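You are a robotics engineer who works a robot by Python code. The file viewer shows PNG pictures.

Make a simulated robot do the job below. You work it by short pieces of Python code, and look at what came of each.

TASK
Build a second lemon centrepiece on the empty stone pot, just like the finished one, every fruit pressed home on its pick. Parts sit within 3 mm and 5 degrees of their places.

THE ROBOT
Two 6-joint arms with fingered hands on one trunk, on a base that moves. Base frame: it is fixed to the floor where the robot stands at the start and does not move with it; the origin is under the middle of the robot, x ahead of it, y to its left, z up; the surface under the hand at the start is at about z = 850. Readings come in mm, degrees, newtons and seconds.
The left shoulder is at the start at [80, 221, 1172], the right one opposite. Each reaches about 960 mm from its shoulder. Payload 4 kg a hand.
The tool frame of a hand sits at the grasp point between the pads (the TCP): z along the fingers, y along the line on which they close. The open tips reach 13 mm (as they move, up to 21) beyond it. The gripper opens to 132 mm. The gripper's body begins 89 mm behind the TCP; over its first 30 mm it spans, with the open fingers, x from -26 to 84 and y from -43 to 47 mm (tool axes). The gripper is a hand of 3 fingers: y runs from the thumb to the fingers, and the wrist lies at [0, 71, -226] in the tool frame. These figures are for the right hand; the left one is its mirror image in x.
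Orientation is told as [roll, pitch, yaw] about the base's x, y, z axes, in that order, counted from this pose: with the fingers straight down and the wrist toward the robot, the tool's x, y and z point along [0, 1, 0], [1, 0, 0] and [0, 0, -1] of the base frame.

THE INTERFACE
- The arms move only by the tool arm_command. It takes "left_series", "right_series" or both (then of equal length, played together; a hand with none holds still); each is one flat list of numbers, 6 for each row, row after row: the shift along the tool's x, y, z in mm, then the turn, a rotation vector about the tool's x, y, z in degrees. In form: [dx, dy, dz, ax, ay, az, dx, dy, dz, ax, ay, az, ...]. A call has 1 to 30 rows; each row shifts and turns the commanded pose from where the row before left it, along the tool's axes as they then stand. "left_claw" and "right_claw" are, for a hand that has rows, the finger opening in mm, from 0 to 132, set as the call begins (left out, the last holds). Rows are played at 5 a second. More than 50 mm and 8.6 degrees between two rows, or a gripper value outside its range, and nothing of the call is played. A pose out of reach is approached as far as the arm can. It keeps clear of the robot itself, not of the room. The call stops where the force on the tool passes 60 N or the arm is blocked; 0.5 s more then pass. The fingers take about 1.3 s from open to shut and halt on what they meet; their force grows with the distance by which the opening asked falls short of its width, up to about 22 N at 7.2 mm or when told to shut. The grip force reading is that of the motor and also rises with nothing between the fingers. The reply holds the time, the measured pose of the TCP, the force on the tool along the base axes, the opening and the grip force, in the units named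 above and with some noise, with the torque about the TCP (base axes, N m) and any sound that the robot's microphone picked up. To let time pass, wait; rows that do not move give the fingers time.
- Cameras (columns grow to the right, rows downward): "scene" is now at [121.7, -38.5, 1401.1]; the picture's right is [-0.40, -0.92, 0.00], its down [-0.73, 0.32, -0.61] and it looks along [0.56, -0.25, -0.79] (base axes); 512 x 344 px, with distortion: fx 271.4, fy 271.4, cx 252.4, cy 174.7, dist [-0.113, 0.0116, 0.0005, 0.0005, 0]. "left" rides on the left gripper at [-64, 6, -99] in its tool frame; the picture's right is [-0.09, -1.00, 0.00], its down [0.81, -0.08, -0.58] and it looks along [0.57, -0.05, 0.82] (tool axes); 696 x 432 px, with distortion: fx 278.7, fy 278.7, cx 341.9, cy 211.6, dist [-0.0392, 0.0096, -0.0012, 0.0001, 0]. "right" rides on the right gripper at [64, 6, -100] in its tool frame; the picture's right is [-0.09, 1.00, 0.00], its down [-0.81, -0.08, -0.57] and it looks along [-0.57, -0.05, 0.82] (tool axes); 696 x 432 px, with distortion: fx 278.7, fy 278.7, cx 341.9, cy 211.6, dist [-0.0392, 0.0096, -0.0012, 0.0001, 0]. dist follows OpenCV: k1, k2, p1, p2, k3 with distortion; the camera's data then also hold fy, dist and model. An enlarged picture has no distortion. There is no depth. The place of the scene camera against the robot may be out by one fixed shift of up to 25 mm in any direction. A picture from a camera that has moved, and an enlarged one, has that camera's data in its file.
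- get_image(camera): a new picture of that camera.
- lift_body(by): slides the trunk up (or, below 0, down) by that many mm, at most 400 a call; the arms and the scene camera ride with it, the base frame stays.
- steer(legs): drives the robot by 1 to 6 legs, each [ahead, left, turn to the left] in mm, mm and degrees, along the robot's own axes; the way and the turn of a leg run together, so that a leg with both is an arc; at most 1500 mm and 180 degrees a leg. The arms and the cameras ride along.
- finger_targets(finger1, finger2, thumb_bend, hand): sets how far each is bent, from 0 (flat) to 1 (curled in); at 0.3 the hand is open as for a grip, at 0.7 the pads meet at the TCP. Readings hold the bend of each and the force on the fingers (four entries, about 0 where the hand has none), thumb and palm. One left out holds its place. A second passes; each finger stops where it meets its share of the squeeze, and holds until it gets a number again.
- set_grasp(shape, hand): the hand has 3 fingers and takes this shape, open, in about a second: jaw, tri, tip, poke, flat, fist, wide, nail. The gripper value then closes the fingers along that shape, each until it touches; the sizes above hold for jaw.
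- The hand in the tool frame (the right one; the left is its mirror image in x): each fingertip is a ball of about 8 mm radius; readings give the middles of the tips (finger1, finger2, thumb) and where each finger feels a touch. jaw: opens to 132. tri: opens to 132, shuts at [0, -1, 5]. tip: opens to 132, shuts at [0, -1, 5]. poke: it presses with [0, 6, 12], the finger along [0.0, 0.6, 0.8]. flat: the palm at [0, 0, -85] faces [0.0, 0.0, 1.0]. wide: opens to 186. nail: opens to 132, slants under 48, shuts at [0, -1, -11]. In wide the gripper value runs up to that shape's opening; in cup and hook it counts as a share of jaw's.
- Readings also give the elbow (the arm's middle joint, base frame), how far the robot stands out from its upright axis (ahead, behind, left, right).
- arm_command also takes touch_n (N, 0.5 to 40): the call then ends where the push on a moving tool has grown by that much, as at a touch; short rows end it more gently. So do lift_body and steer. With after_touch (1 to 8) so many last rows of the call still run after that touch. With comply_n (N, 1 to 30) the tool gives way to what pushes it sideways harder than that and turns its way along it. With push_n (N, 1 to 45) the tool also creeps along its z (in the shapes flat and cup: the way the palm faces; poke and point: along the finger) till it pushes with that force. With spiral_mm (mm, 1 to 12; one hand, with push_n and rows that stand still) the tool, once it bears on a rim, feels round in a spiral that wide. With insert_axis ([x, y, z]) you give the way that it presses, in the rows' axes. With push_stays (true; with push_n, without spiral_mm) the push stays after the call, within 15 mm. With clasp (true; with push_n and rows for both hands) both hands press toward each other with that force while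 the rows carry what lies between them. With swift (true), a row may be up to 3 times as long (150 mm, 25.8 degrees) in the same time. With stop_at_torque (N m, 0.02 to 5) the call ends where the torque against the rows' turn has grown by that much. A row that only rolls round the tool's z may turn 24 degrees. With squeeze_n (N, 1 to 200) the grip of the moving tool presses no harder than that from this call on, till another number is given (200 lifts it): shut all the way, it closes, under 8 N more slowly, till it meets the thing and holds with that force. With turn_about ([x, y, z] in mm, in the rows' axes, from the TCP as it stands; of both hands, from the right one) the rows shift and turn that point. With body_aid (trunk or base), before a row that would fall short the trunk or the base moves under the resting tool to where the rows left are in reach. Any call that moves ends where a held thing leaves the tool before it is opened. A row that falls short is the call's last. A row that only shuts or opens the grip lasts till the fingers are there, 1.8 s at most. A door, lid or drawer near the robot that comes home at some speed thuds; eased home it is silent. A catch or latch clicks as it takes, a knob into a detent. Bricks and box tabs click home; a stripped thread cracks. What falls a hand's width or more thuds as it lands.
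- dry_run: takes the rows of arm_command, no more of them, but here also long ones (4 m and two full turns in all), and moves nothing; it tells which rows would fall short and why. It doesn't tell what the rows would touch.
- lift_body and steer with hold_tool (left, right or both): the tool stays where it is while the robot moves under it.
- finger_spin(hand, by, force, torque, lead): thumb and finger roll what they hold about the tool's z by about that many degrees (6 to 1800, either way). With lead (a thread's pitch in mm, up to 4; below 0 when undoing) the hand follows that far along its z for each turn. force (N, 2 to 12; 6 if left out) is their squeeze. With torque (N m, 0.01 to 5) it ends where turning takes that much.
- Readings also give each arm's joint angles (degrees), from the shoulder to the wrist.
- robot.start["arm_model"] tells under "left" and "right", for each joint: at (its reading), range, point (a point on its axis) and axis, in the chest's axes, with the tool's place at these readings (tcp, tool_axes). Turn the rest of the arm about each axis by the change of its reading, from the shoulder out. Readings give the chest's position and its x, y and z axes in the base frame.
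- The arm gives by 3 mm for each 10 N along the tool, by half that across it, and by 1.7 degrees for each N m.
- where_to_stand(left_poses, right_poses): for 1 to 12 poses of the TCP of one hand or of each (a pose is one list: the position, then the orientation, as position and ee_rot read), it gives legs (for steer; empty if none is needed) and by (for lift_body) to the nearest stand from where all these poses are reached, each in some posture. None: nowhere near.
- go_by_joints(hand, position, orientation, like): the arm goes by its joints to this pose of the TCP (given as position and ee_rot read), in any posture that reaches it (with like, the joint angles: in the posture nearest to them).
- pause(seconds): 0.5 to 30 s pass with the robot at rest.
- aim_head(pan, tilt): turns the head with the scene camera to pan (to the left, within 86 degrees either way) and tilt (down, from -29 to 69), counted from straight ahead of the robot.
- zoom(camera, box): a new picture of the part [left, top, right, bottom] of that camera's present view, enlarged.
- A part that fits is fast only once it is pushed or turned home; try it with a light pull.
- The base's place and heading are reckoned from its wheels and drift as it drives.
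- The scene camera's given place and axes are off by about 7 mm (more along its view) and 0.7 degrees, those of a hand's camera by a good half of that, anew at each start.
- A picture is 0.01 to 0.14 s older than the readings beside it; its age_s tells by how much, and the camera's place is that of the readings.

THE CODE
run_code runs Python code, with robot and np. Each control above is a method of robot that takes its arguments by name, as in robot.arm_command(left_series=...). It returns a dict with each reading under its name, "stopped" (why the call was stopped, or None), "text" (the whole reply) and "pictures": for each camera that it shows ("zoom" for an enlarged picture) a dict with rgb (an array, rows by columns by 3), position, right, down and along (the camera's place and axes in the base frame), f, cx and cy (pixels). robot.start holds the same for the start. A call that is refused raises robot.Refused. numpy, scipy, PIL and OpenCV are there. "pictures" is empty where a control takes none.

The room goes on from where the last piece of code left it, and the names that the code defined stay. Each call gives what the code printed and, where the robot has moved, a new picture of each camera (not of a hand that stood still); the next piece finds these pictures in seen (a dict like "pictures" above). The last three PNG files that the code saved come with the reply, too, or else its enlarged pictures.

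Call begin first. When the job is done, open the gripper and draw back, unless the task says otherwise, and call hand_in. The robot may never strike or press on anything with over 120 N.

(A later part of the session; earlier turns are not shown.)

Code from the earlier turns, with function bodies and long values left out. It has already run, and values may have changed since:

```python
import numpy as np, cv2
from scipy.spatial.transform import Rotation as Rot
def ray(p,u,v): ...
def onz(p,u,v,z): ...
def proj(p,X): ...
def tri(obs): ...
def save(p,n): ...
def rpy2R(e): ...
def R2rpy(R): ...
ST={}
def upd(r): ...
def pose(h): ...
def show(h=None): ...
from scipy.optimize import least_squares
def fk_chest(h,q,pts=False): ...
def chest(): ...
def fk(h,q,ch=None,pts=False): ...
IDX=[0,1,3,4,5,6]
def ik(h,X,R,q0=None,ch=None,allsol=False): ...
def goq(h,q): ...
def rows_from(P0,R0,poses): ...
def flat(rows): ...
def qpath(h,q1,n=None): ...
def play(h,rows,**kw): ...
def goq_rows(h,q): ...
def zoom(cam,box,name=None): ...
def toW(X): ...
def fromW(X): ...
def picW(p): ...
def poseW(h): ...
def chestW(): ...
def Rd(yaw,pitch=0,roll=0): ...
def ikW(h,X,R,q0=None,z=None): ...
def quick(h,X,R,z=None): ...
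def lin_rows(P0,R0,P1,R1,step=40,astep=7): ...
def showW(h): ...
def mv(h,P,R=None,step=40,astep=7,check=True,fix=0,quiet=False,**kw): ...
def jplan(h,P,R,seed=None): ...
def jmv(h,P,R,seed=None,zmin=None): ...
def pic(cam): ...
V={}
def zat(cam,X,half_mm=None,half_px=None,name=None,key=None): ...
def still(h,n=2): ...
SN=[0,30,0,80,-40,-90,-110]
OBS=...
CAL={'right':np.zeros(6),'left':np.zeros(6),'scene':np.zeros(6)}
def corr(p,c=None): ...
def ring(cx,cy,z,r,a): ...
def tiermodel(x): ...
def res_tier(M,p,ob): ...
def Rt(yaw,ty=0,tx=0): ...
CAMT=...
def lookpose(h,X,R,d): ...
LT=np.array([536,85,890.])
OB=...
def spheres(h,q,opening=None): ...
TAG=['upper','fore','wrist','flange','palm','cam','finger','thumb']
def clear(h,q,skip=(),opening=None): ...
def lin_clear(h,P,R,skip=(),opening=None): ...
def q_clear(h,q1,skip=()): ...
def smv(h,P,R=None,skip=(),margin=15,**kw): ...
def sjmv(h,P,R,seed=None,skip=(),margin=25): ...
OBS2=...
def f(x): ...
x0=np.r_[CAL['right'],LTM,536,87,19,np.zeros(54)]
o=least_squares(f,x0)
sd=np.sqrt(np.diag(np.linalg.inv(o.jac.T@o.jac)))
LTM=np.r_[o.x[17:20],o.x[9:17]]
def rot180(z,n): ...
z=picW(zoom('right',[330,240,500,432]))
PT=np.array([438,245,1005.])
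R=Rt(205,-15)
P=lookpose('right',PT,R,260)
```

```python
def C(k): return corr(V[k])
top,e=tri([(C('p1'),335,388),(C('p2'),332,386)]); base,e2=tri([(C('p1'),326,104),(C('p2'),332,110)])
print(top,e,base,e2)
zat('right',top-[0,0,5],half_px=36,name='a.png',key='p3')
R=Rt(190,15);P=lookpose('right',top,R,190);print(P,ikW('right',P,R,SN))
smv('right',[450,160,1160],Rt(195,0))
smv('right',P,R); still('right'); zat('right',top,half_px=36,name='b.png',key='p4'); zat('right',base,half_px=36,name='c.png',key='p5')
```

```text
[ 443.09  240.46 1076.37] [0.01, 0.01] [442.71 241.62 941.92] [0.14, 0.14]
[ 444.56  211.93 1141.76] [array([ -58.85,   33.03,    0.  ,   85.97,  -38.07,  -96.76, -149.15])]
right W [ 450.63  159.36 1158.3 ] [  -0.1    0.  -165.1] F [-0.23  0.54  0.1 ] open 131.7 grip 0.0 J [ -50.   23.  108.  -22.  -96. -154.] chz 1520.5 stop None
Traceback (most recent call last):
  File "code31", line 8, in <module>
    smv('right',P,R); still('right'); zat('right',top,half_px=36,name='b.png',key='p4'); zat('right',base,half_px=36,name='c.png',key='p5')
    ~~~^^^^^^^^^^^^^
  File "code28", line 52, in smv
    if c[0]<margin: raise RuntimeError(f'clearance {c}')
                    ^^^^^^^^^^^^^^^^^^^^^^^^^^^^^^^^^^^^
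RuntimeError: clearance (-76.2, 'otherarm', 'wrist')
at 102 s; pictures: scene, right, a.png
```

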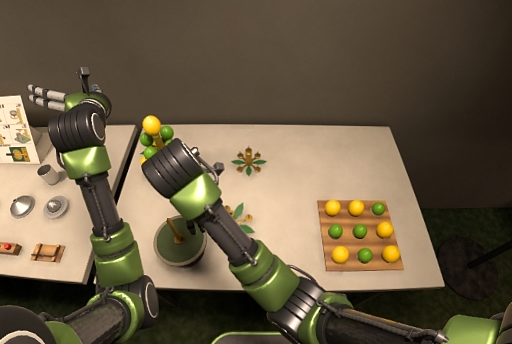

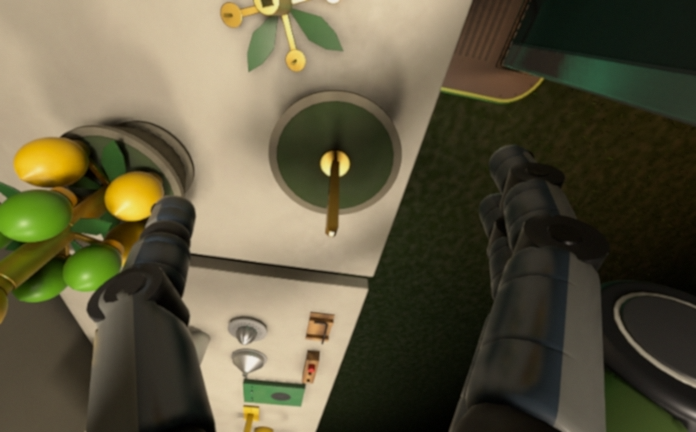

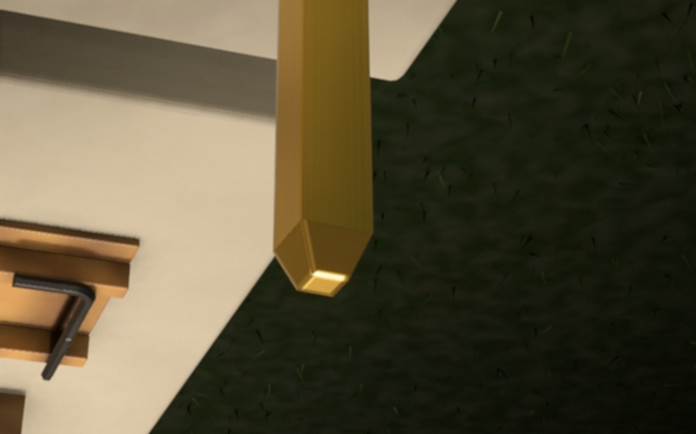

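```python
still('right'); zat('right',top,half_px=36,name='b.png',key='p4'); zat('right',base,half_px=36,name='c.png',key='p5')
S=picW(seen['scene'])
print([onz(S,*uv,850) for uv in[(50,180),(22,210),(55,210),(47,254),(5,250),(20,160),(116,205),(132,125)]])
OB['table2']=[(760,760,60,850,950),(620,800,70,850,920),(620,670,70,850,920),(430,640,70,850,890),(450,800,90,850,900),(900,950,170,850,1150)]
def camR(h,az,el,roll):
    # camera sits at azimuth az (from the target), elevation el
    a=-np.array([np.cos(np.radians(el))*np.cos(np.radians(az)),np.cos(np.radians(el))*np.sin(np.radians(az)),np.sin(np.radians(el))])
    r=np.cross(a,[0,0,1.]); r/=np.linalg.norm(r); d=np.cross(a,r)
    M=np.array([r,d,a]).T@Rot.from_euler('z',roll,degrees=True).as_matrix()
    Mt={'left':np.array([[-.09,-1,0],[.81,-.08,-.58],[.57,-.05,.82]]).T,'right':np.array([[-.09,1,0],[-.81,-.08,-.57],[-.57,-.05,.82]]).T}[h]
    return Rot.from_matrix(M@np.linalg.inv(Mt)).as_matrix()
for az in(90,110,130,160):
  for roll in(0,90,180,270):
    R=camR('left',az,15,roll);P=lookpose('left',[443,241,1000],R,300)
    s=quick('left',P,R)
    if s: print(az,roll,P,s[0][IDX].round(0),clear('left',s[0]))
```

```text
[array([719.39, 863.54, 850.  ]), array([574.02, 931.38, 850.  ]), array([577.96, 778.43, 850.  ]), array([400.79, 739.9 , 850.  ]), array([405.04, 927.54, 850.  ]), array([ 830.02, 1076.59,  850.  ]), array([604.38, 527.31, 850.  ]), array([1033.78,  574.75,  850.  ])]
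90 180 [ 443.52  417.63 1044.19] [ 49.  11.  94.  57. -97. 153.] (111.2, 'model', 'thumb')
110 180 [ 383.08  407.15 1044.19] [ 58.  -4. 112.  55. -90. 161.] (119.2, 'pot', 'finger')
130 180 [ 329.87  376.64 1044.19] [ 65. -21. 127.  50. -79. 167.] (117.5, 'otherarm', 'upper')
130 270 [ 332.38  377.55 1047.62] [  83.  -20.   95.  -67.  111. -113.] (85.8, 'pot', 'finger')
160 0 [ 278.32  300.38 1050.05] [-96. -62.  84.  35.  83.  60.] (120.9, 'pot', 'thumb')
160 270 [ 278.93  303.95 1047.62] [ -44.  -55.  106. -136.  -81.  -53.] (85.9, 'pot', 'finger')
at 102 s; pictures: scene, b.png, c.png
```

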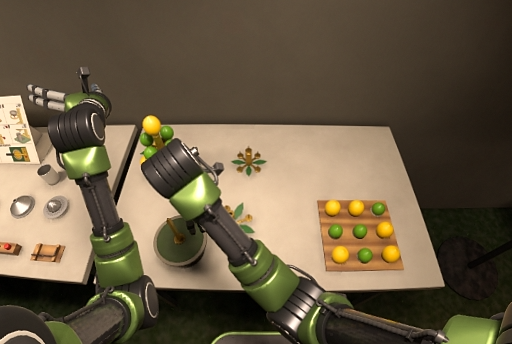

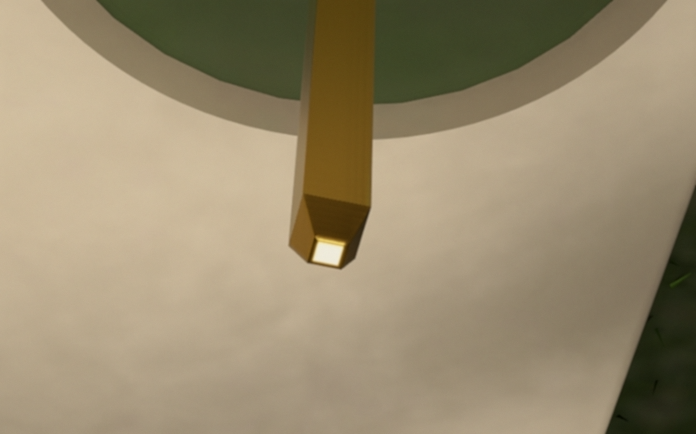

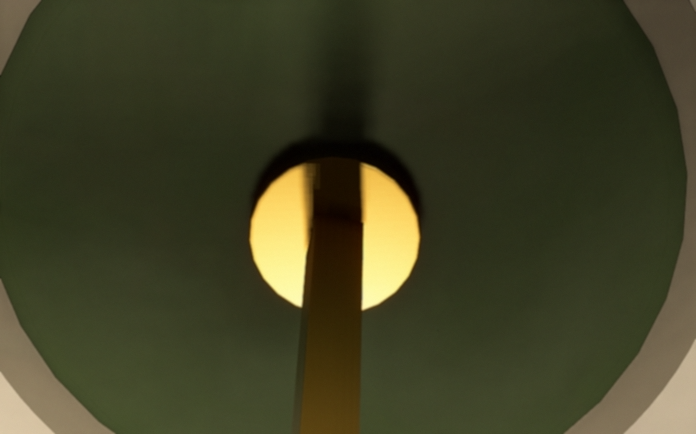

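```python
def fpost(x):
    cx,cy,z,r,a=x[:5]; M={'c':ring(cx,cy,z,r,a+45)}
    out=res_tier(M,corr(C('p3'),np.r_[x[5:7],0,0,0,0]),{'c':[(273,251),(303,219),(374,232)]})+res_tier(M,C('p4'),{'c':[(289,244),(304,194),(371,207)]})
    return np.r_[out,x[5:7]/.5]
o=least_squares(fpost,[443,240.5,1068,7,0,0,0]);print(o.x,o.fun)
print(tri([(C('p1'),326,104),(C('p2'),332,110),(C('p5'),335,235)]))
print(tri([(C('p1'),335,388),(C('p2'),332,386),(C('p3'),324,283),(C('p4'),328,252)]))
OB['pot']=[(443,241,84,850,945)];OB['post']=[(443,241,9,850,1078)];OB['low']=[(532,88,87,850,888),(532,88,13,850,935)]
smv('right',[470,-60,1120],Rt(170,0))
R=camR('left',110,15,180);P=lookpose('left',[443,241,1000],R,300)
q,pw=jplan('left',P,R,[58,-4,0,112,55,-90,161]);print(q,q_clear('left',q))
sjmv('left',P,R,[58,-4,0,112,55,-90,161])
```

```text
[ 442.43  243.19 1069.74    6.94   -5.28   -0.14    0.05] [ 0.79  0.09 -0.08 -0.4  -0.77  0.35 -0.37  0.75  0.11 -1.01  0.32  0.23
 -0.27  0.11]
(array([442.68, 242.4 , 941.31]), [0.14, 0.33, 0.2])
(array([ 442.72,  242.19, 1075.99]), [0.54, 0.45, 0.23, 0.51])
right W [ 470.76  -62.18 1120.1 ] [ -0.1  -0.2 170. ] F [-0.15 -0.38  0.4 ] open 131.7 grip 0.1 J [ -28.    6.  125.  -23.  -97. -152.] chz 1520.0 stop None
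[ 57.86  -3.45   0.   111.48  54.58 -89.88 161.52] (105.6, 'model', 'thumb')
left W [ 382.87  406.36 1044.1 ] [  39.7    3.4 -163.6] F [0.95 0.79 0.9 ] open 131.9 grip 0.0 J [ 58.  -4. 112.  55. -90. 162.] chz 1520.9 stop None
at 110 s; pictures: scene, right, left
```

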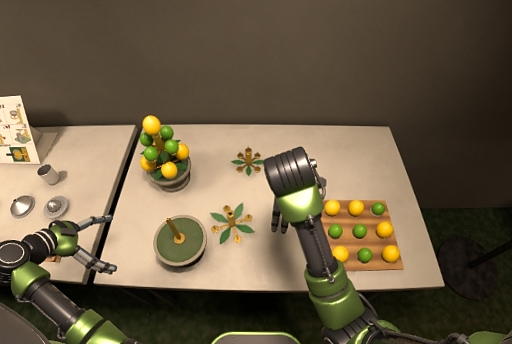

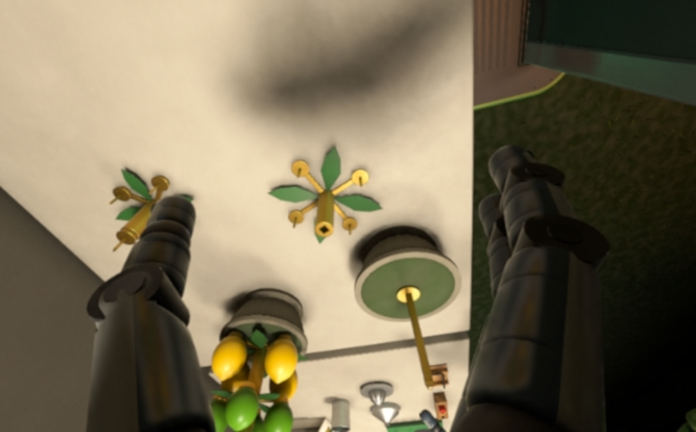

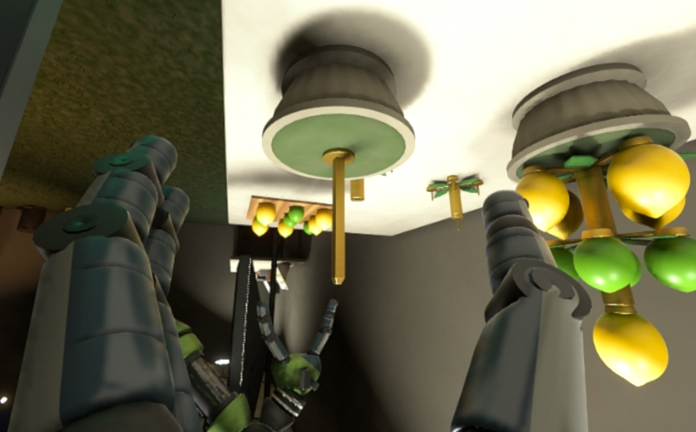

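```python
def flip(z):
    q=dict(z); H,Wd=z['rgb'].shape[:2]; q['rgb']=np.ascontiguousarray(z['rgb'][::-1,::-1])
    q['right']=-z['right'];q['down']=-z['down'];q['cx']=Wd-1-z['cx'];q['cy']=H-1-z['cy']; q['flipped']=True
    return q
def corr(p,c=None):
    c=np.array(CAL[p['cam']] if c is None else c,float)
    if p.get('flipped'): c=c*[-1,-1,1,-1,-1,1]
    M=np.array([p['right'],p['down'],p['along']]).T
    M2=M@Rot.from_rotvec(np.radians(c[3:])).as_matrix()
    q=dict(p); q['position']=p['position']+M@c[:3]; q['right'],q['down'],q['along']=M2.T
    return q
def zl(X,half_mm=None,half_px=None,name=None,key=None):
    z=flip(zat('left',X,half_mm,half_px))
    if name: save(z,name)
    if key: V[key]=z
    return z
def overlay(z,pts,name,col=(255,0,0)):
    im=np.ascontiguousarray(z['rgb'].copy())
    for u,v in proj(corr(z),pts):
        cv2.drawMarker(im,(int(round(u)),int(round(v))),col,cv2.MARKER_CROSS,9,1)
    save(im,name)
z=picW(zoom('left',[470,40,696,400])); z['cam']='left'; z=flip(z); V['m2']=z; save(z,'a.png')
zl([442.6,242.4,1005],85,name='b.png',key='l1')
for yaw,X in[(200,(532,88,913)),(174.3,(442.6,242.4,1165)),(174.3,(442.6,242.4,1000))]: print(ikW('right',X,Rd(yaw),SN))
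smv('right',[531.7,88.2,1000],Rd(198),fix=2); still('right')
z=zat('right',[532,88,890],95,key='r10'); overlay(z,np.vstack(list(tiermodel(LTM).values())),'c.png')
```

```text
[array([ -35.9 ,   15.6 ,    0.  ,   75.36,  -12.51,  -52.76, -160.13])]
[array([ -57.66,   34.78,    0.  ,   88.41,  -35.53, -100.22, -130.61])]
[array([ -57.7 ,   27.78,    0.  ,   71.58,  -35.42,  -80.74, -116.82])]
right W [ 531.61   87.92 1000.1 ] [   0.2    0.2 -161.8] F [-0.57  0.41 -0.2 ] open 131.7 grip 0.1 J [ -37.   16.   90.  -13.  -68. -161.] chz 1520.8 stop None
at 114 s; pictures: scene, right, a.png, b.png, c.png
```

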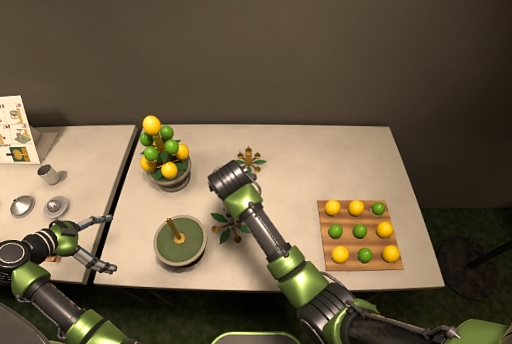

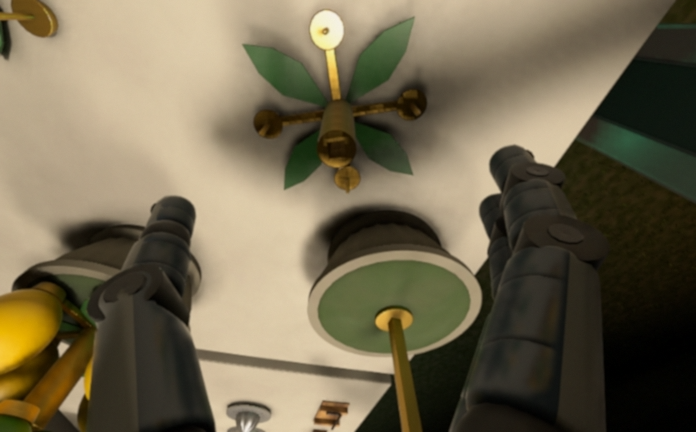

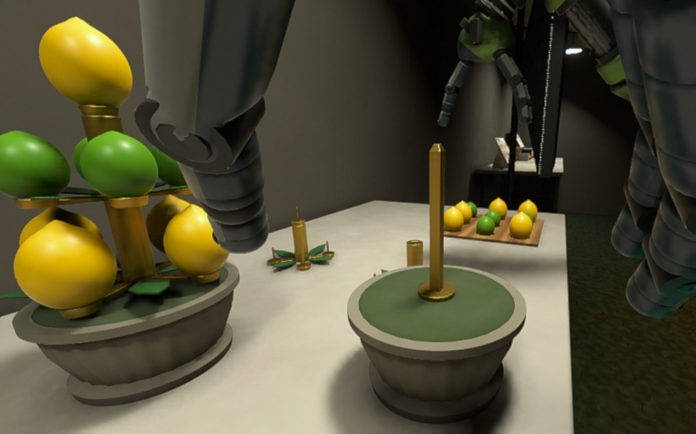

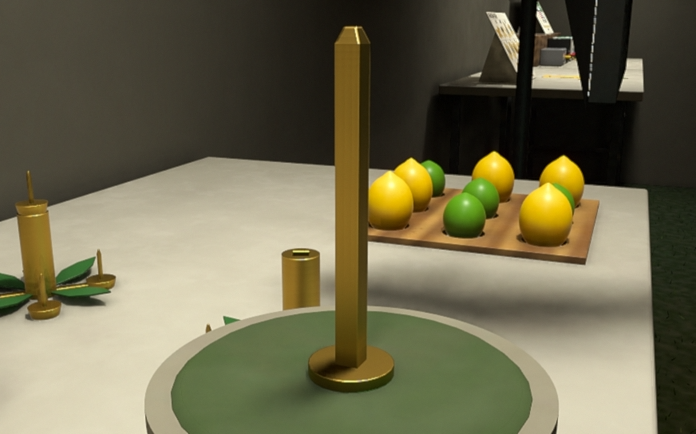

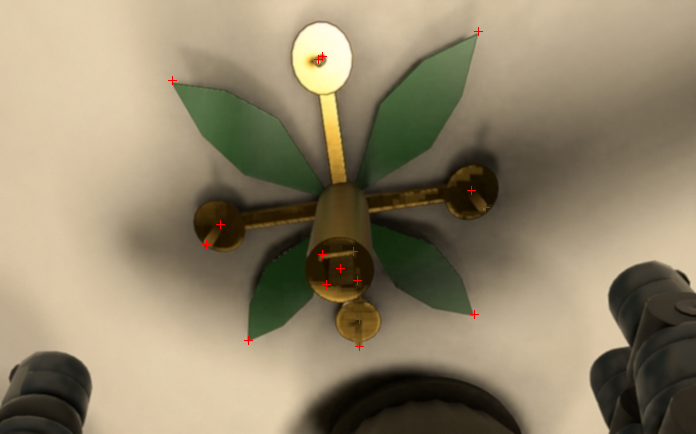

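```python
play('right',np.zeros((3,6)),right_claw=56)
mv('right',[531.7,88.2,950],Rd(199),fix=1)
mv('right',[531.7,88.2,914],Rd(199),step=8,touch_n=4)
still('right'); showW('right'); print(ST['right_fingertips'])
zat('right',[532,88,905],60,name='a.png')
```

```text
right W [531.75  88.8  950.3 ] [  -0.2    0.1 -160.9] F [-0.71  0.39  0.  ] open 54.5 grip 0.1 J [ -36.   15.   83.  -12.  -59. -160.] chz 1520.8 stop None
right W [531.11  88.77 912.9 ] [   0.3   -0.1 -161. ] F [-0.02  0.14  0.6 ] open 54.5 grip 0.1 J [ -36.   15.   76.  -14.  -54. -158.] chz 1520.8 stop None
right W [531.15  88.99 912.9 ] [   0.3   -0.1 -160.9] F [ 0.68 -0.25  0.8 ] open 54.5 grip 0.0 J [ -36.   15.   76.  -14.  -54. -158.] chz 1520.8 stop None
[[11.7, 35.3, 5.9], [-12.2, 35.0, 5.9], [0.2, -36.9, 3.5]]
at 120 s; pictures: scene, right, a.png
```

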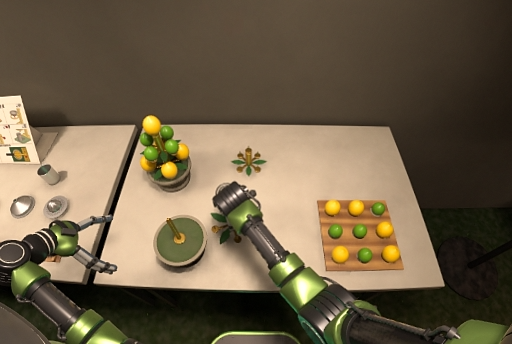

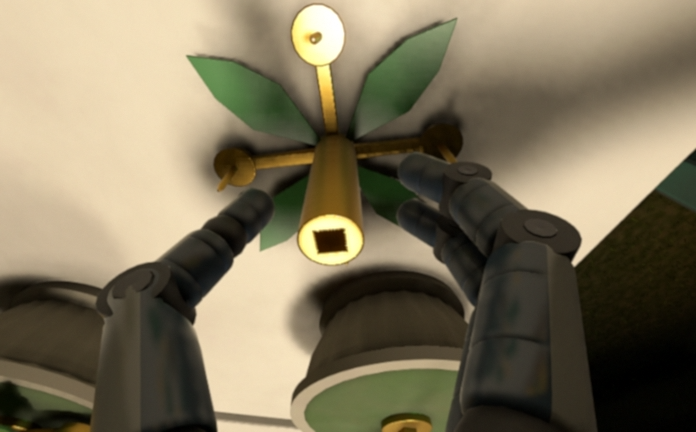

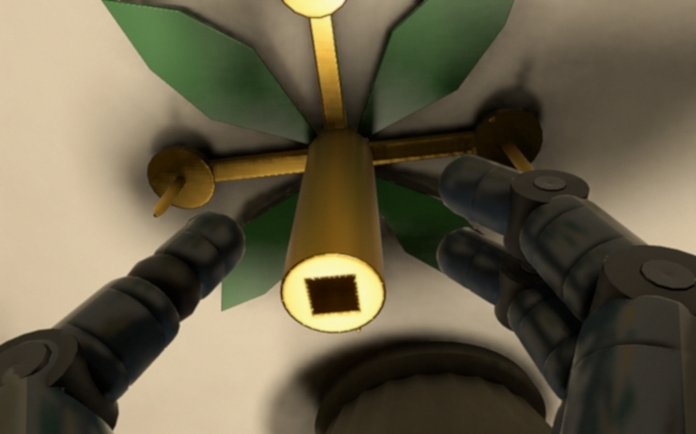

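```python
r=play('right',np.zeros((6,6)),right_claw=0,squeeze_n=14)
showW('right'); print(ST['right_fingertips'],ST['right_finger forces'],[ (k,v) for k,v in ST.items() if 'touch' in k])
z=zat('right',[532,88,885],80,key='g1'); overlay(z,np.vstack(list(tiermodel(LTM).values())),'a.png')
```

```text
right W [531.51  88.98 912.8 ] [   0.3   -0.1 -160.9] F [0.33 0.63 0.1 ] open 16.7 grip 13.1 J [ -36.   15.   76.  -14.  -54. -158.] chz 1520.8 stop None
[[12.1, 13.6, 5.4], [-12.4, 15.5, 4.9], [0.2, -17.9, 3.9]] [5.6, 6.6, 0.0, 0.0, 12.3, 0.1] [('right_touch', [[8.7, 10.4, 5.2], [-7.9, 11.1, 5.1], [-1.1, -11.7, 4.7]])]
at 123 s; pictures: scene, right, a.png
```

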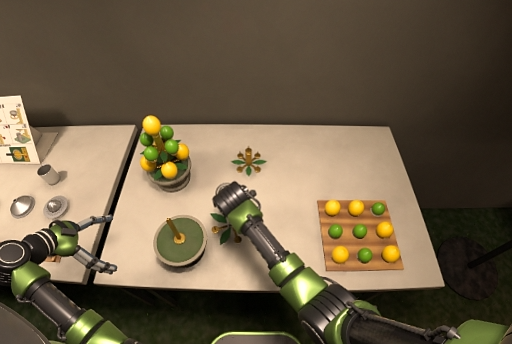

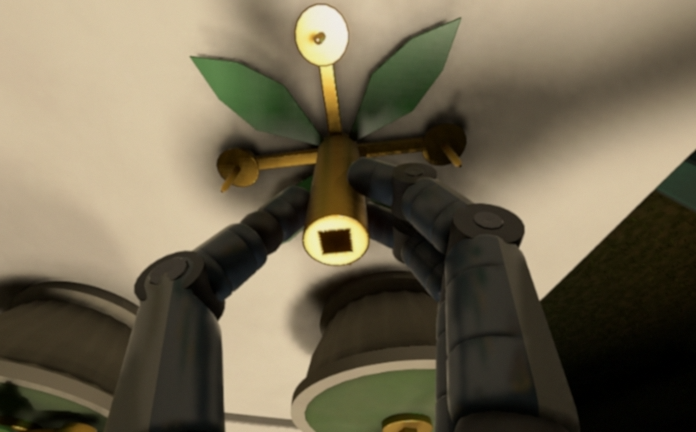

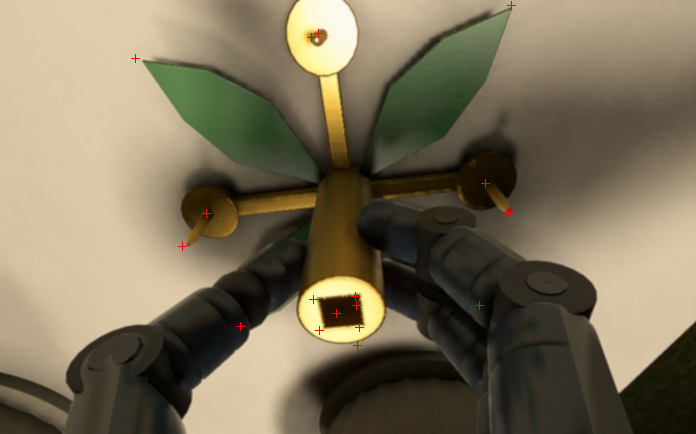

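```python
mv('right',[531.5,89,960],Rd(199),step=10)
del OB['low']
smv('right',[520,90,1165],Rd(185),step=25,astep=4)
smv('right',[442.6,242.4,1160],Rd(173.4),step=25,astep=4,fix=2)
still('right',3); showW('right')
P,R=poseW('right')
z=zat('right',P-[0,0,28],80,key='g2',name='a.png')
zl(P-[0,0,45],65,key='g2l',name='b.png')
```

```text
right W [529.33  91.43 960.1 ] [  -0.2    0.  -161.1] F [ 0.98  0.15 -3.5 ] open 16.6 grip 14.3 J [ -36.   15.   85.  -12.  -61. -160.] chz 1520.8 stop None
right W [ 519.78   87.98 1166.  ] [  -0.1    0.4 -174.7] F [-0.07  0.92 -2.5 ] open 16.6 grip 14.0 J [ -39.   25.  106.  -21.  -95. -155.] chz 1520.8 stop None
right W [ 441.77  242.43 1158.6 ] [  0.    0.1 173.2] F [-0.2 -0.1 -3.1] open 16.7 grip 14.3 J [ -58.   34.   89.  -36. -101. -129.] chz 1520.0 stop None
right W [ 442.01  242.26 1158.6 ] [  0.    0.1 173.2] F [-0.43 -0.43 -4.  ] open 16.7 grip 13.7 J [ -58.   34.   89.  -36. -101. -129.] chz 1520.0 stop None
at 132 s; pictures: scene, right, a.png, b.png
```

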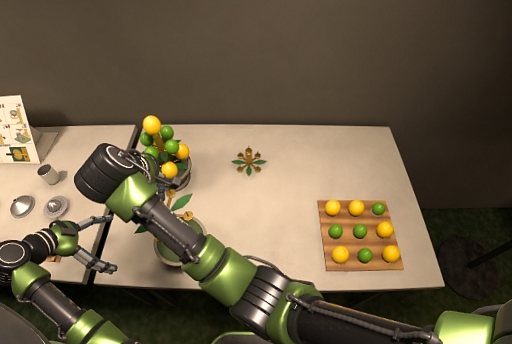

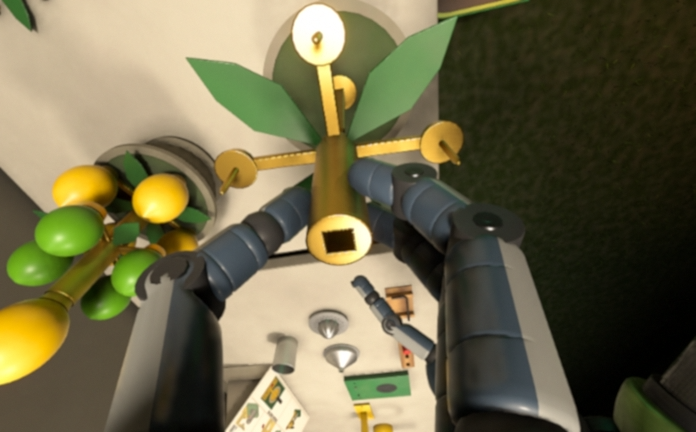

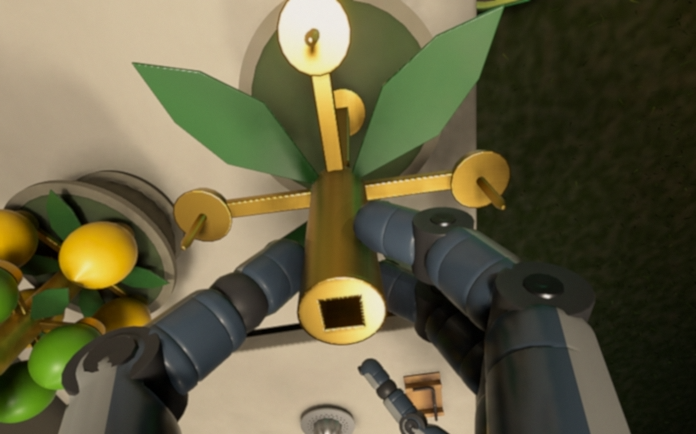

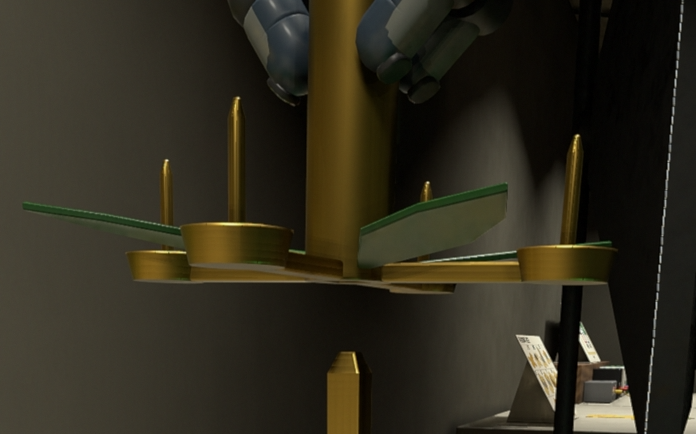

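```python
POST=np.array([442.6,242.4,1076.]); PYAW=-5.3
M0=tiermodel(np.r_[0,0,0,LTM[3:10],0]); M0={k:v-[0,0,850] for k,v in M0.items()}
def place(M0,x):
    R=Rot.from_euler('zxy',[x[5],x[3],x[4]],degrees=True).as_matrix()
    return {k:v@R.T+x[:3] for k,v in M0.items()}
obR=dict(d=[(314,35),(481,178),(203,214)],t=[(503,208),(184,249)],l=[(132,63),(503,7)],s=[(342,311)],c=[(319,299),(361,294),(365,325),(323,329)])
obL=dict(t=[(237,97),(166,159),(577,134),(428,181)],l=[(22,203),(507,184),(611,241)])
def f(x):
    M=place(M0,x[:6]); cl=x[6:12]
    out=res_tier(M,corr(C('g2'),x[12:18]),obR)+res_tier(M,corr(V['g2l'],cl),obL)
    out+=list(proj(corr(V['g2l'],cl),POST)[0]-[347,352])
    out+=list((proj(corr(V['l1'],cl),[POST,[442.6,242.4,941.3]])-[[352,27],[351,364]]).ravel()/1.5)
    return np.r_[out,cl[:3]/4,cl[3:]/.5,x[12:15]/.6,x[15:18]/.12]
o=least_squares(f,np.r_[442,242,1096,0,0,-5,np.zeros(12)])
print(o.x,np.sqrt(np.diag(np.linalg.inv(o.jac.T@o.jac)))[:12],o.fun)
```

```text
[ 442.38  243.59 1093.79   -0.41   -1.63   -4.71    1.33   -0.65    5.58
   -0.15   -0.05   -0.02    0.65    0.05    0.24   -0.09    0.07    0.  ] [0.32 0.59 0.26 0.21 0.14 0.16 0.94 1.07 0.77 0.21 0.18 0.16] [ 0.39 -0.23 -1.66  1.8   0.62  1.94  0.68  0.35 -1.07 -0.    0.64  0.08
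  0.43 -1.18  0.09  0.7  -0.3  -0.5  -0.95 -0.35 -0.81 -0.83  2.31 -0.44
 -0.29 -1.08 -0.22 -0.75 -0.08 -1.05 -0.94 -0.8   1.6   1.41 -0.43  0.73
 -0.1   1.22  1.42 -1.17 -1.06  1.43 -1.1   1.4   0.33 -0.16  1.39 -0.3
 -0.09 -0.04  1.08  0.08  0.39 -0.76  0.57  0.01]
at 132 s; pictures: none, as the robot has not moved
```

```python
x=o.x; CAL['left']=x[6:12].copy()
Ro=Rot.from_euler('zxy',[x[5],x[3],x[4]],degrees=True).as_matrix(); P,R=V['g2']['tool']
GR=(R.T@(x[:3]-P),R.T@Ro)   # object in tool
def tool_for(Xo,yaw):
    Ro=Rot.from_euler('z',yaw,degrees=True).as_matrix(); R=Ro@GR[1].T
    return np.array(Xo,float)-R@GR[0],R
P,R=tool_for([442.6,242.4,1084],PYAW); print(P,R2rpy(R))
mv('right',P,R,step=5,fix=3); still('right'); showW('right')
zl([442.6,242.4,1085],half_px=36,name='a.png')
P,R=tool_for([442.6,242.4,1060],PYAW)
r=mv('right',P,R,step=2,touch_n=4)
zl([442.6,242.4,1085],60,name='b.png')
```

```text
[ 444.06  240.59 1148.78] [ -0.22  -1.57 172.62]
right W [ 442.4   240.24 1148.5 ] [ -0.1  -1.7 172.6] F [-0.6  -0.31 -3.  ] open 16.7 grip 14.2 J [ -57.   34.   88.  -34. -100. -128.] chz 1520.0 stop None
right W [ 442.43  240.1  1148.3 ] [ -0.1  -1.7 172.6] F [ 0.89  0.71 -2.9 ] open 16.7 grip 14.0 J [ -57.   34.   88.  -34. -100. -128.] chz 1520.0 stop None
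right W [ 445.14  240.61 1125.9 ] [ -0.2  -1.4 172.5] F [-0.75  0.67 -2.6 ] open 17.1 grip 13.6 J [ -57.   32.   86.  -34.  -98. -127.] chz 1520.0 stop None
at 138 s; pictures: scene, right, a.png, b.png
```

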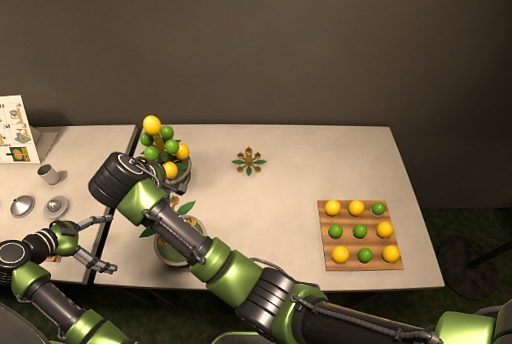

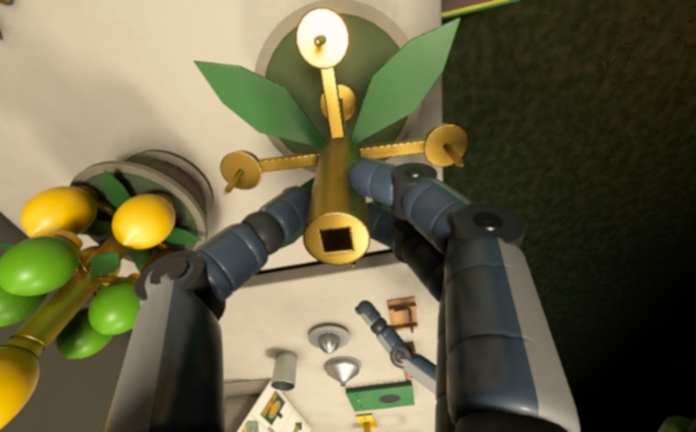

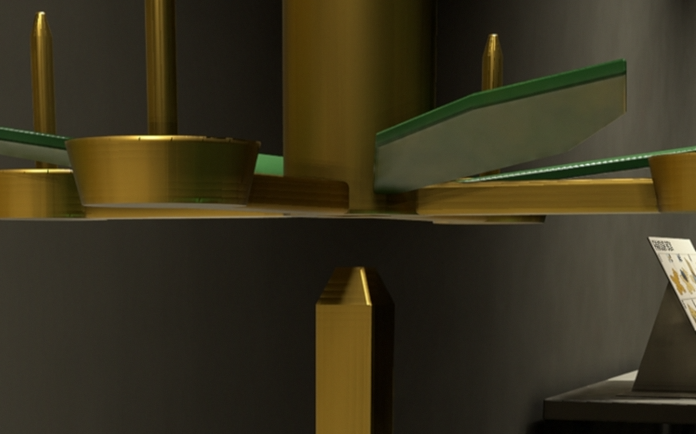

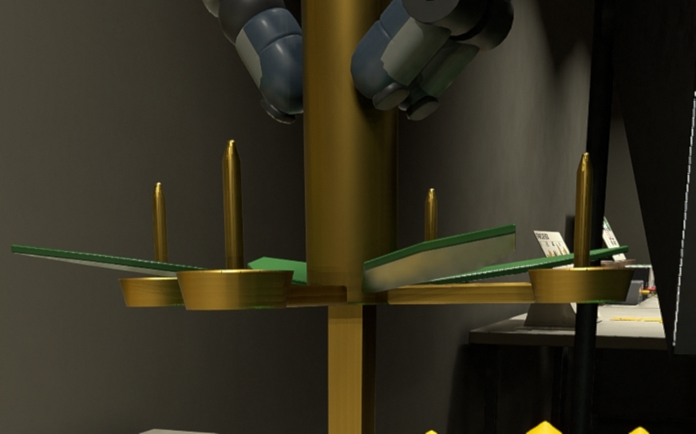

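```python
P0,R=poseW('right')
r=mv('right',[444.0,240.6,1060],R,step=4,touch_n=6,comply_n=2)
if not r['stopped']:
    r=mv('right',[444.0,240.6,1002],R,step=3,touch_n=6,comply_n=2)
print(ST['right_finger forces'])
zl([442.6,242.4,1005],85,name='b.png')
zl([442.6,242.4,948],half_px=36,name='a.png')
```

```text
right W [ 444.73  241.4  1059.4 ] [ -0.1  -1.3 172.5] F [-1.02  0.12 -3.2 ] open 17.4 grip 13.8 J [ -57.   29.   80.  -34.  -90. -121.] chz 1520.0 stop None
right W [ 441.43  240.09 1004.6 ] [ -0.6  -1.4 172.5] F [ 0.04  1.08 -1.6 ] open 17.4 grip 14.4 J [ -57.   28.   73.  -34.  -83. -117.] chz 1519.9 stop stopped in row 20 (right hand): the force on the tool changed by as much as was asked; the commanded pose now lies on the row's line, as far along as the tool got
[7.9, 9.7, 0.0, 0.0, 13.8, 0.1]
at 146 s; pictures: scene, right, b.png, a.png
```

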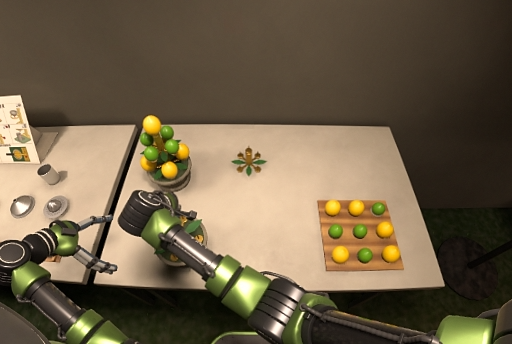

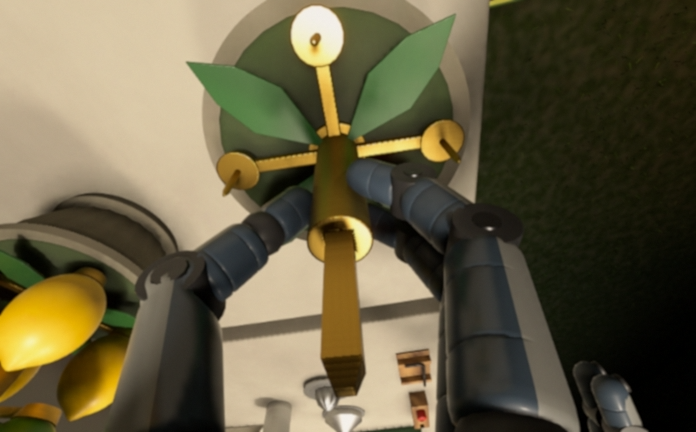

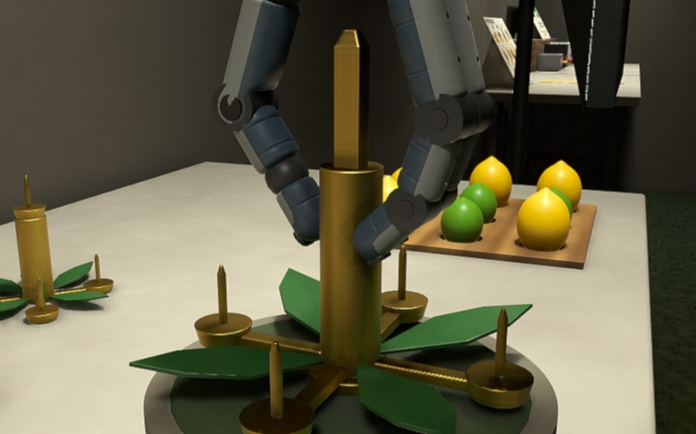

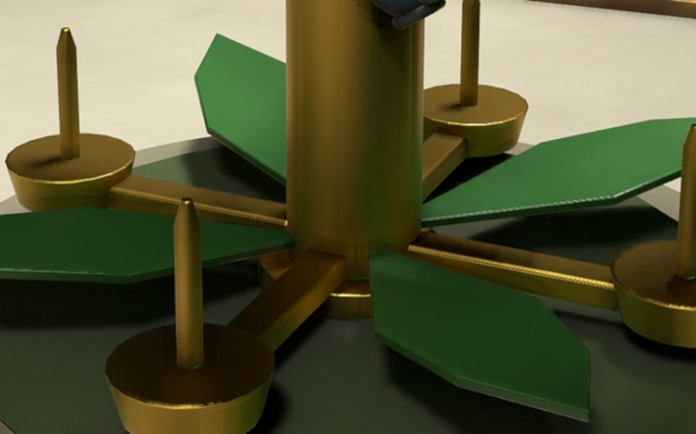

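```python
play('right',np.zeros((4,6)),right_claw=60)
P0,R=poseW('right')
mv('right',[443,241,1115],R,step=15)
OB['low']=[(442.6,242.4,87,850,980),(442.6,242.4,13,850,1026)]
smv('right',[442,200,1125],Rd(178),right_claw=132); still('right',4)
LT2=np.r_[442.6,242.4,PYAW,LTM[3:]]; LT2[[4,6,7,8]]+=91.3; LT2[10]=0
pts=np.vstack(list(tiermodel(LT2).values()))
z=zat('right',[442.6,242.4,975],90,key='t1'); overlay(z,pts,'a.png')
z=zl([442.6,242.4,985],62,key='t1l'); overlay(z,pts,'b.png')
```

```text
right W [ 444.88  241.78 1114.9 ] [ -0.7  -1.4 172.6] F [ 0.91  0.57 -0.1 ] open 59.1 grip 0.2 J [ -57.   32.   85.  -34.  -96. -126.] chz 1519.6 stop None
right W [ 442.92  200.81 1124.5 ] [ -0.1  -0.1 177.9] F [ 0.08 -0.06 -0.1 ] open 130.0 grip 0.1 J [ -55.   26.   96.  -33.  -96. -134.] chz 1519.6 stop None
at 152 s; pictures: scene, right, a.png, b.png
```

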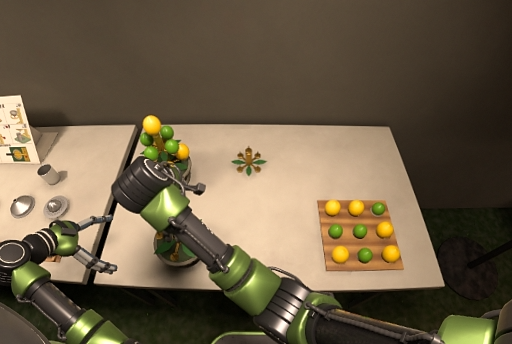

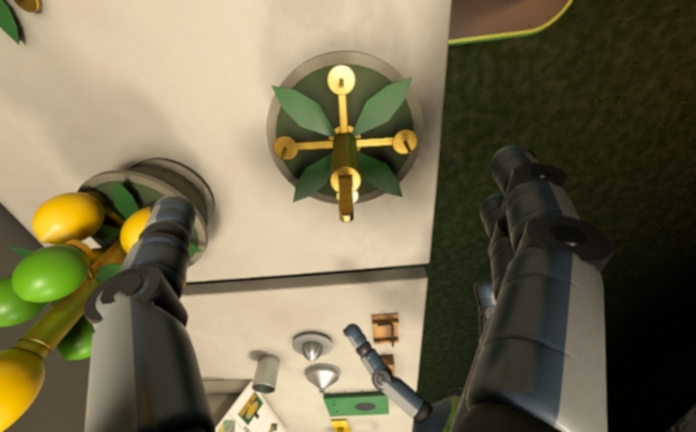

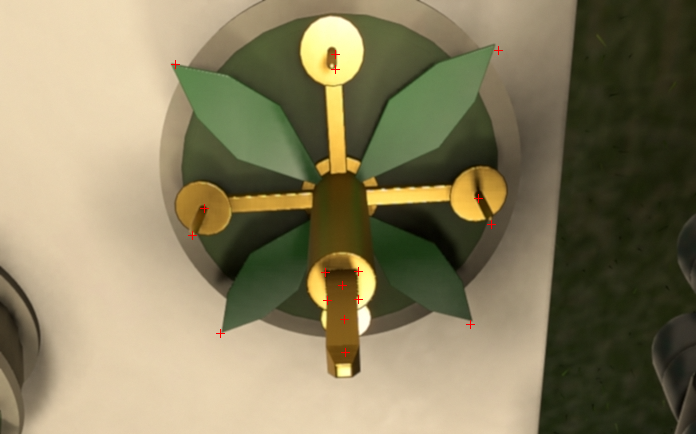

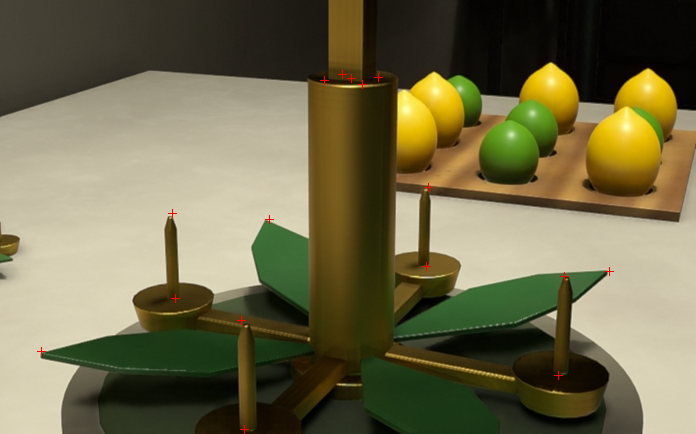

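```python
smv('right',[480,-150,1100],Rd(150))
LP=poseW('left')
R=camR('left',92,35,170);P=lookpose('left',[443,241,970],R,280); print(P,lin_clear('left',P,R))
smv('left',P,R); still('left',3)
z=zl([442.6,242.4,985],85,key='t2l'); overlay(z,pts,'a.png')
R=camR('left',148,8,180);P=lookpose('left',[720,325,1040],R,360); print(P,lin_clear('left',P,R))
smv('left',P,R); still('left',3)
z=zl([722,327,1060],145,key='m3',name='b.png')
```

```text
right W [ 479.26 -152.9  1101.2 ] [  0.    0.1 150.1] F [-0.53 -0.73 -0.8 ] open 131.3 grip 0.0 J [ -17.    3.  124.  -28.  -97. -145.] chz 1520.1 stop None
[ 438.26  375.48 1060.35] (82.4, 'low', 'thumb')
left W [ 437.1  375.  1059.8] [  19.9   -6.1 -177. ] F [ 0.04 -0.28 -0.3 ] open 131.9 grip 0.1 J [ 36.   4. 115.  32. -95. 164.] chz 1520.1 stop None
[ 516.71  452.69 1070.98] (-999, 'noik', 0.375)
Traceback (most recent call last):
  File "code42", line 8, in <module>
    smv('left',P,R); still('left',3)
    ~~~^^^^^^^^^^^^
  File "code28", line 52, in smv
    if c[0]<margin: raise RuntimeError(f'clearance {c}')
                    ^^^^^^^^^^^^^^^^^^^^^^^^^^^^^^^^^^^^
RuntimeError: clearance (-999, 'noik', 0.375)
at 157 s; pictures: scene, right, left, a.png
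```

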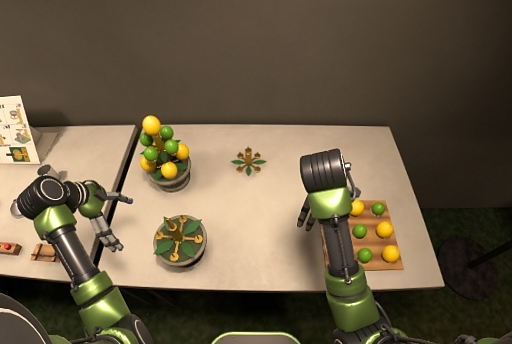

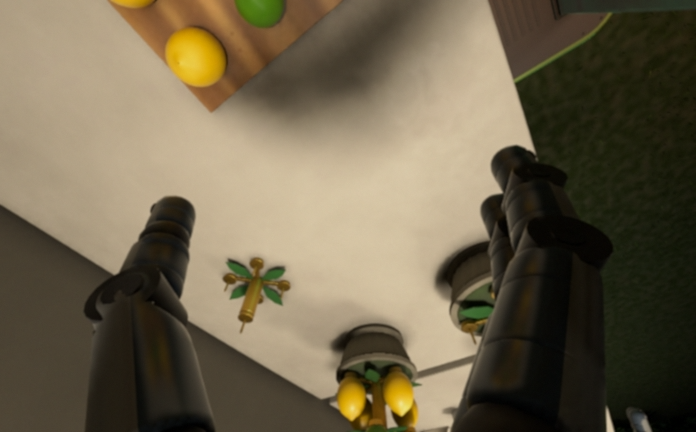

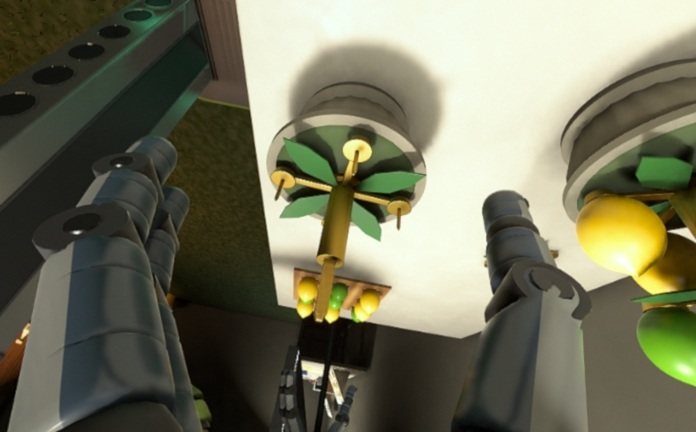

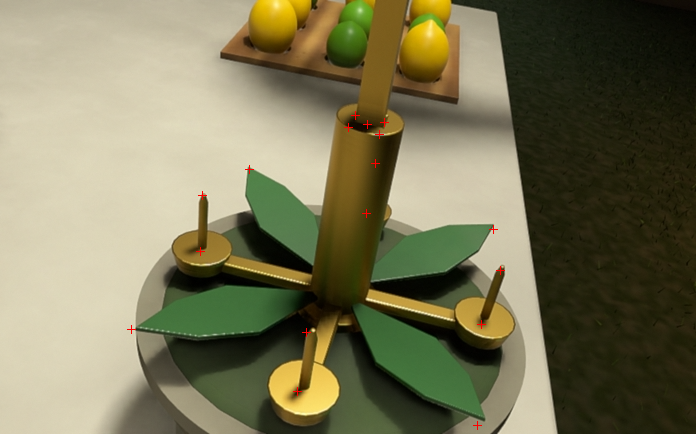

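```python
O3={'t1':dict(d=[(332,50),(479,194),(203,208)],t=[(332,66),(491,220),(192,233)],l=[(171,64),(495,44),(470,320),(222,333)],s=[(342,283)]),
't1l':dict(t=[(170,216),(247,324),(568,277),(426,188)],l=[(41,355),(265,220),(607,271)],d=[(173,300),(561,374),(425,267)]),
't2l':dict(t=[(204,196),(313,329),(503,266)],l=[(135,329),(250,169),(494,225),(484,419)],d=[(202,249),(304,390),(485,320)])}
def f(x):
    M=place(M0,x[:6]); out=[]
    for i,(k,ob) in enumerate(O3.items()):
        e=x[12+6*i:18+6*i]
        p=corr(V[k],x[6:12]+e) if V[k]['cam']=='left' else corr(V[k],CAL['right']+e)
        out+=res_tier(M,p,ob)+list(e[:3]/.5)+list(e[3:]/.1)
    return np.r_[out,x[6:9]/4,x[9:12]/.5,(x[:3]-[442.6,242.4,941.3])/.8,x[3:5]/.5]
o=least_squares(f,np.r_[442.6,242.4,941.3,0,0,-5,CAL['left'],np.zeros(18)])
print(o.x[:12],np.sqrt(np.diag(np.linalg.inv(o.jac.T@o.jac)))[:12],np.sqrt((o.fun**2).mean()))
CAL['left']=o.x[6:12].copy(); TL=place(M0,o.x[:6]); print(TL['t'],TL['d'])
for az in(140,130,120):
  for roll in(180,200,220):
    R=camR('left',az,8,roll);P=np.array([400,530,1090.])-R@CAMT['left'][0]; print(az,roll,P,lin_clear('left',P,R))
```

```text
[442.56 241.81 941.18  -0.03  -0.11  -4.41   2.33  -1.17   6.64  -0.21
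  -0.13   0.15] [0.52 0.51 0.52 0.2  0.19 0.14 1.05 1.21 0.7  0.22 0.18 0.21] 0.6749738030590477
[[503.5  237.12 977.64]
 [447.2  302.84 977.5 ]
 [381.48 246.54 977.39]
 [437.78 180.82 977.54]] [[503.55 237.1  949.4 ]
 [447.25 302.82 949.25]
 [381.53 246.52 949.15]
 [437.83 180.8  949.29]]
140 180 [ 489.21  455.58 1069.11] (-999, 'noik', 0.42857142857142855)
140 200 [ 490.23  456.71 1069.49] (79.0, 'low', 'finger')
140 220 [ 491.16  457.63 1070.37] (73.3, 'low', 'finger')
130 180 [ 474.93  441.22 1069.11] (-999, 'noik', 0.5)
130 200 [ 476.13  442.16 1069.49] (79.5, 'low', 'finger')
130 220 [ 477.21  442.9  1070.37] (73.0, 'low', 'finger')
120 180 [ 458.37  429.56 1069.11] (-999, 'noik', 1.0)
120 200 [ 459.72  430.27 1069.49] (82.6, 'low', 'finger')
120 220 [ 460.91  430.82 1070.37] (74.8, 'low', 'finger')
at 157 s; pictures: none, as the robot has not moved
```

```python
R=camR('left',143,8,200);P=np.array([400,530,1090.])-R@CAMT['left'][0]
smv('left',P,R); still('left',3)
z=zl([722,327,1065],150,key='m3',name='a.png')
z=zl([722,327,1000],65,key='m4',name='b.png')
z=zl([722,327,1120],70,key='m5',name='c.png')
```

```text
left W [ 492.27  461.49 1071.6 ] [  45.1   23.7 -133.8] F [-0.35 -0.49  0.4 ] open 131.9 grip 0.0 J [ 51.  -8. 112.  56. -47. 166.] chz 1520.1 stop None
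at 160 s; pictures: scene, left, a.png, b.png, c.png
```

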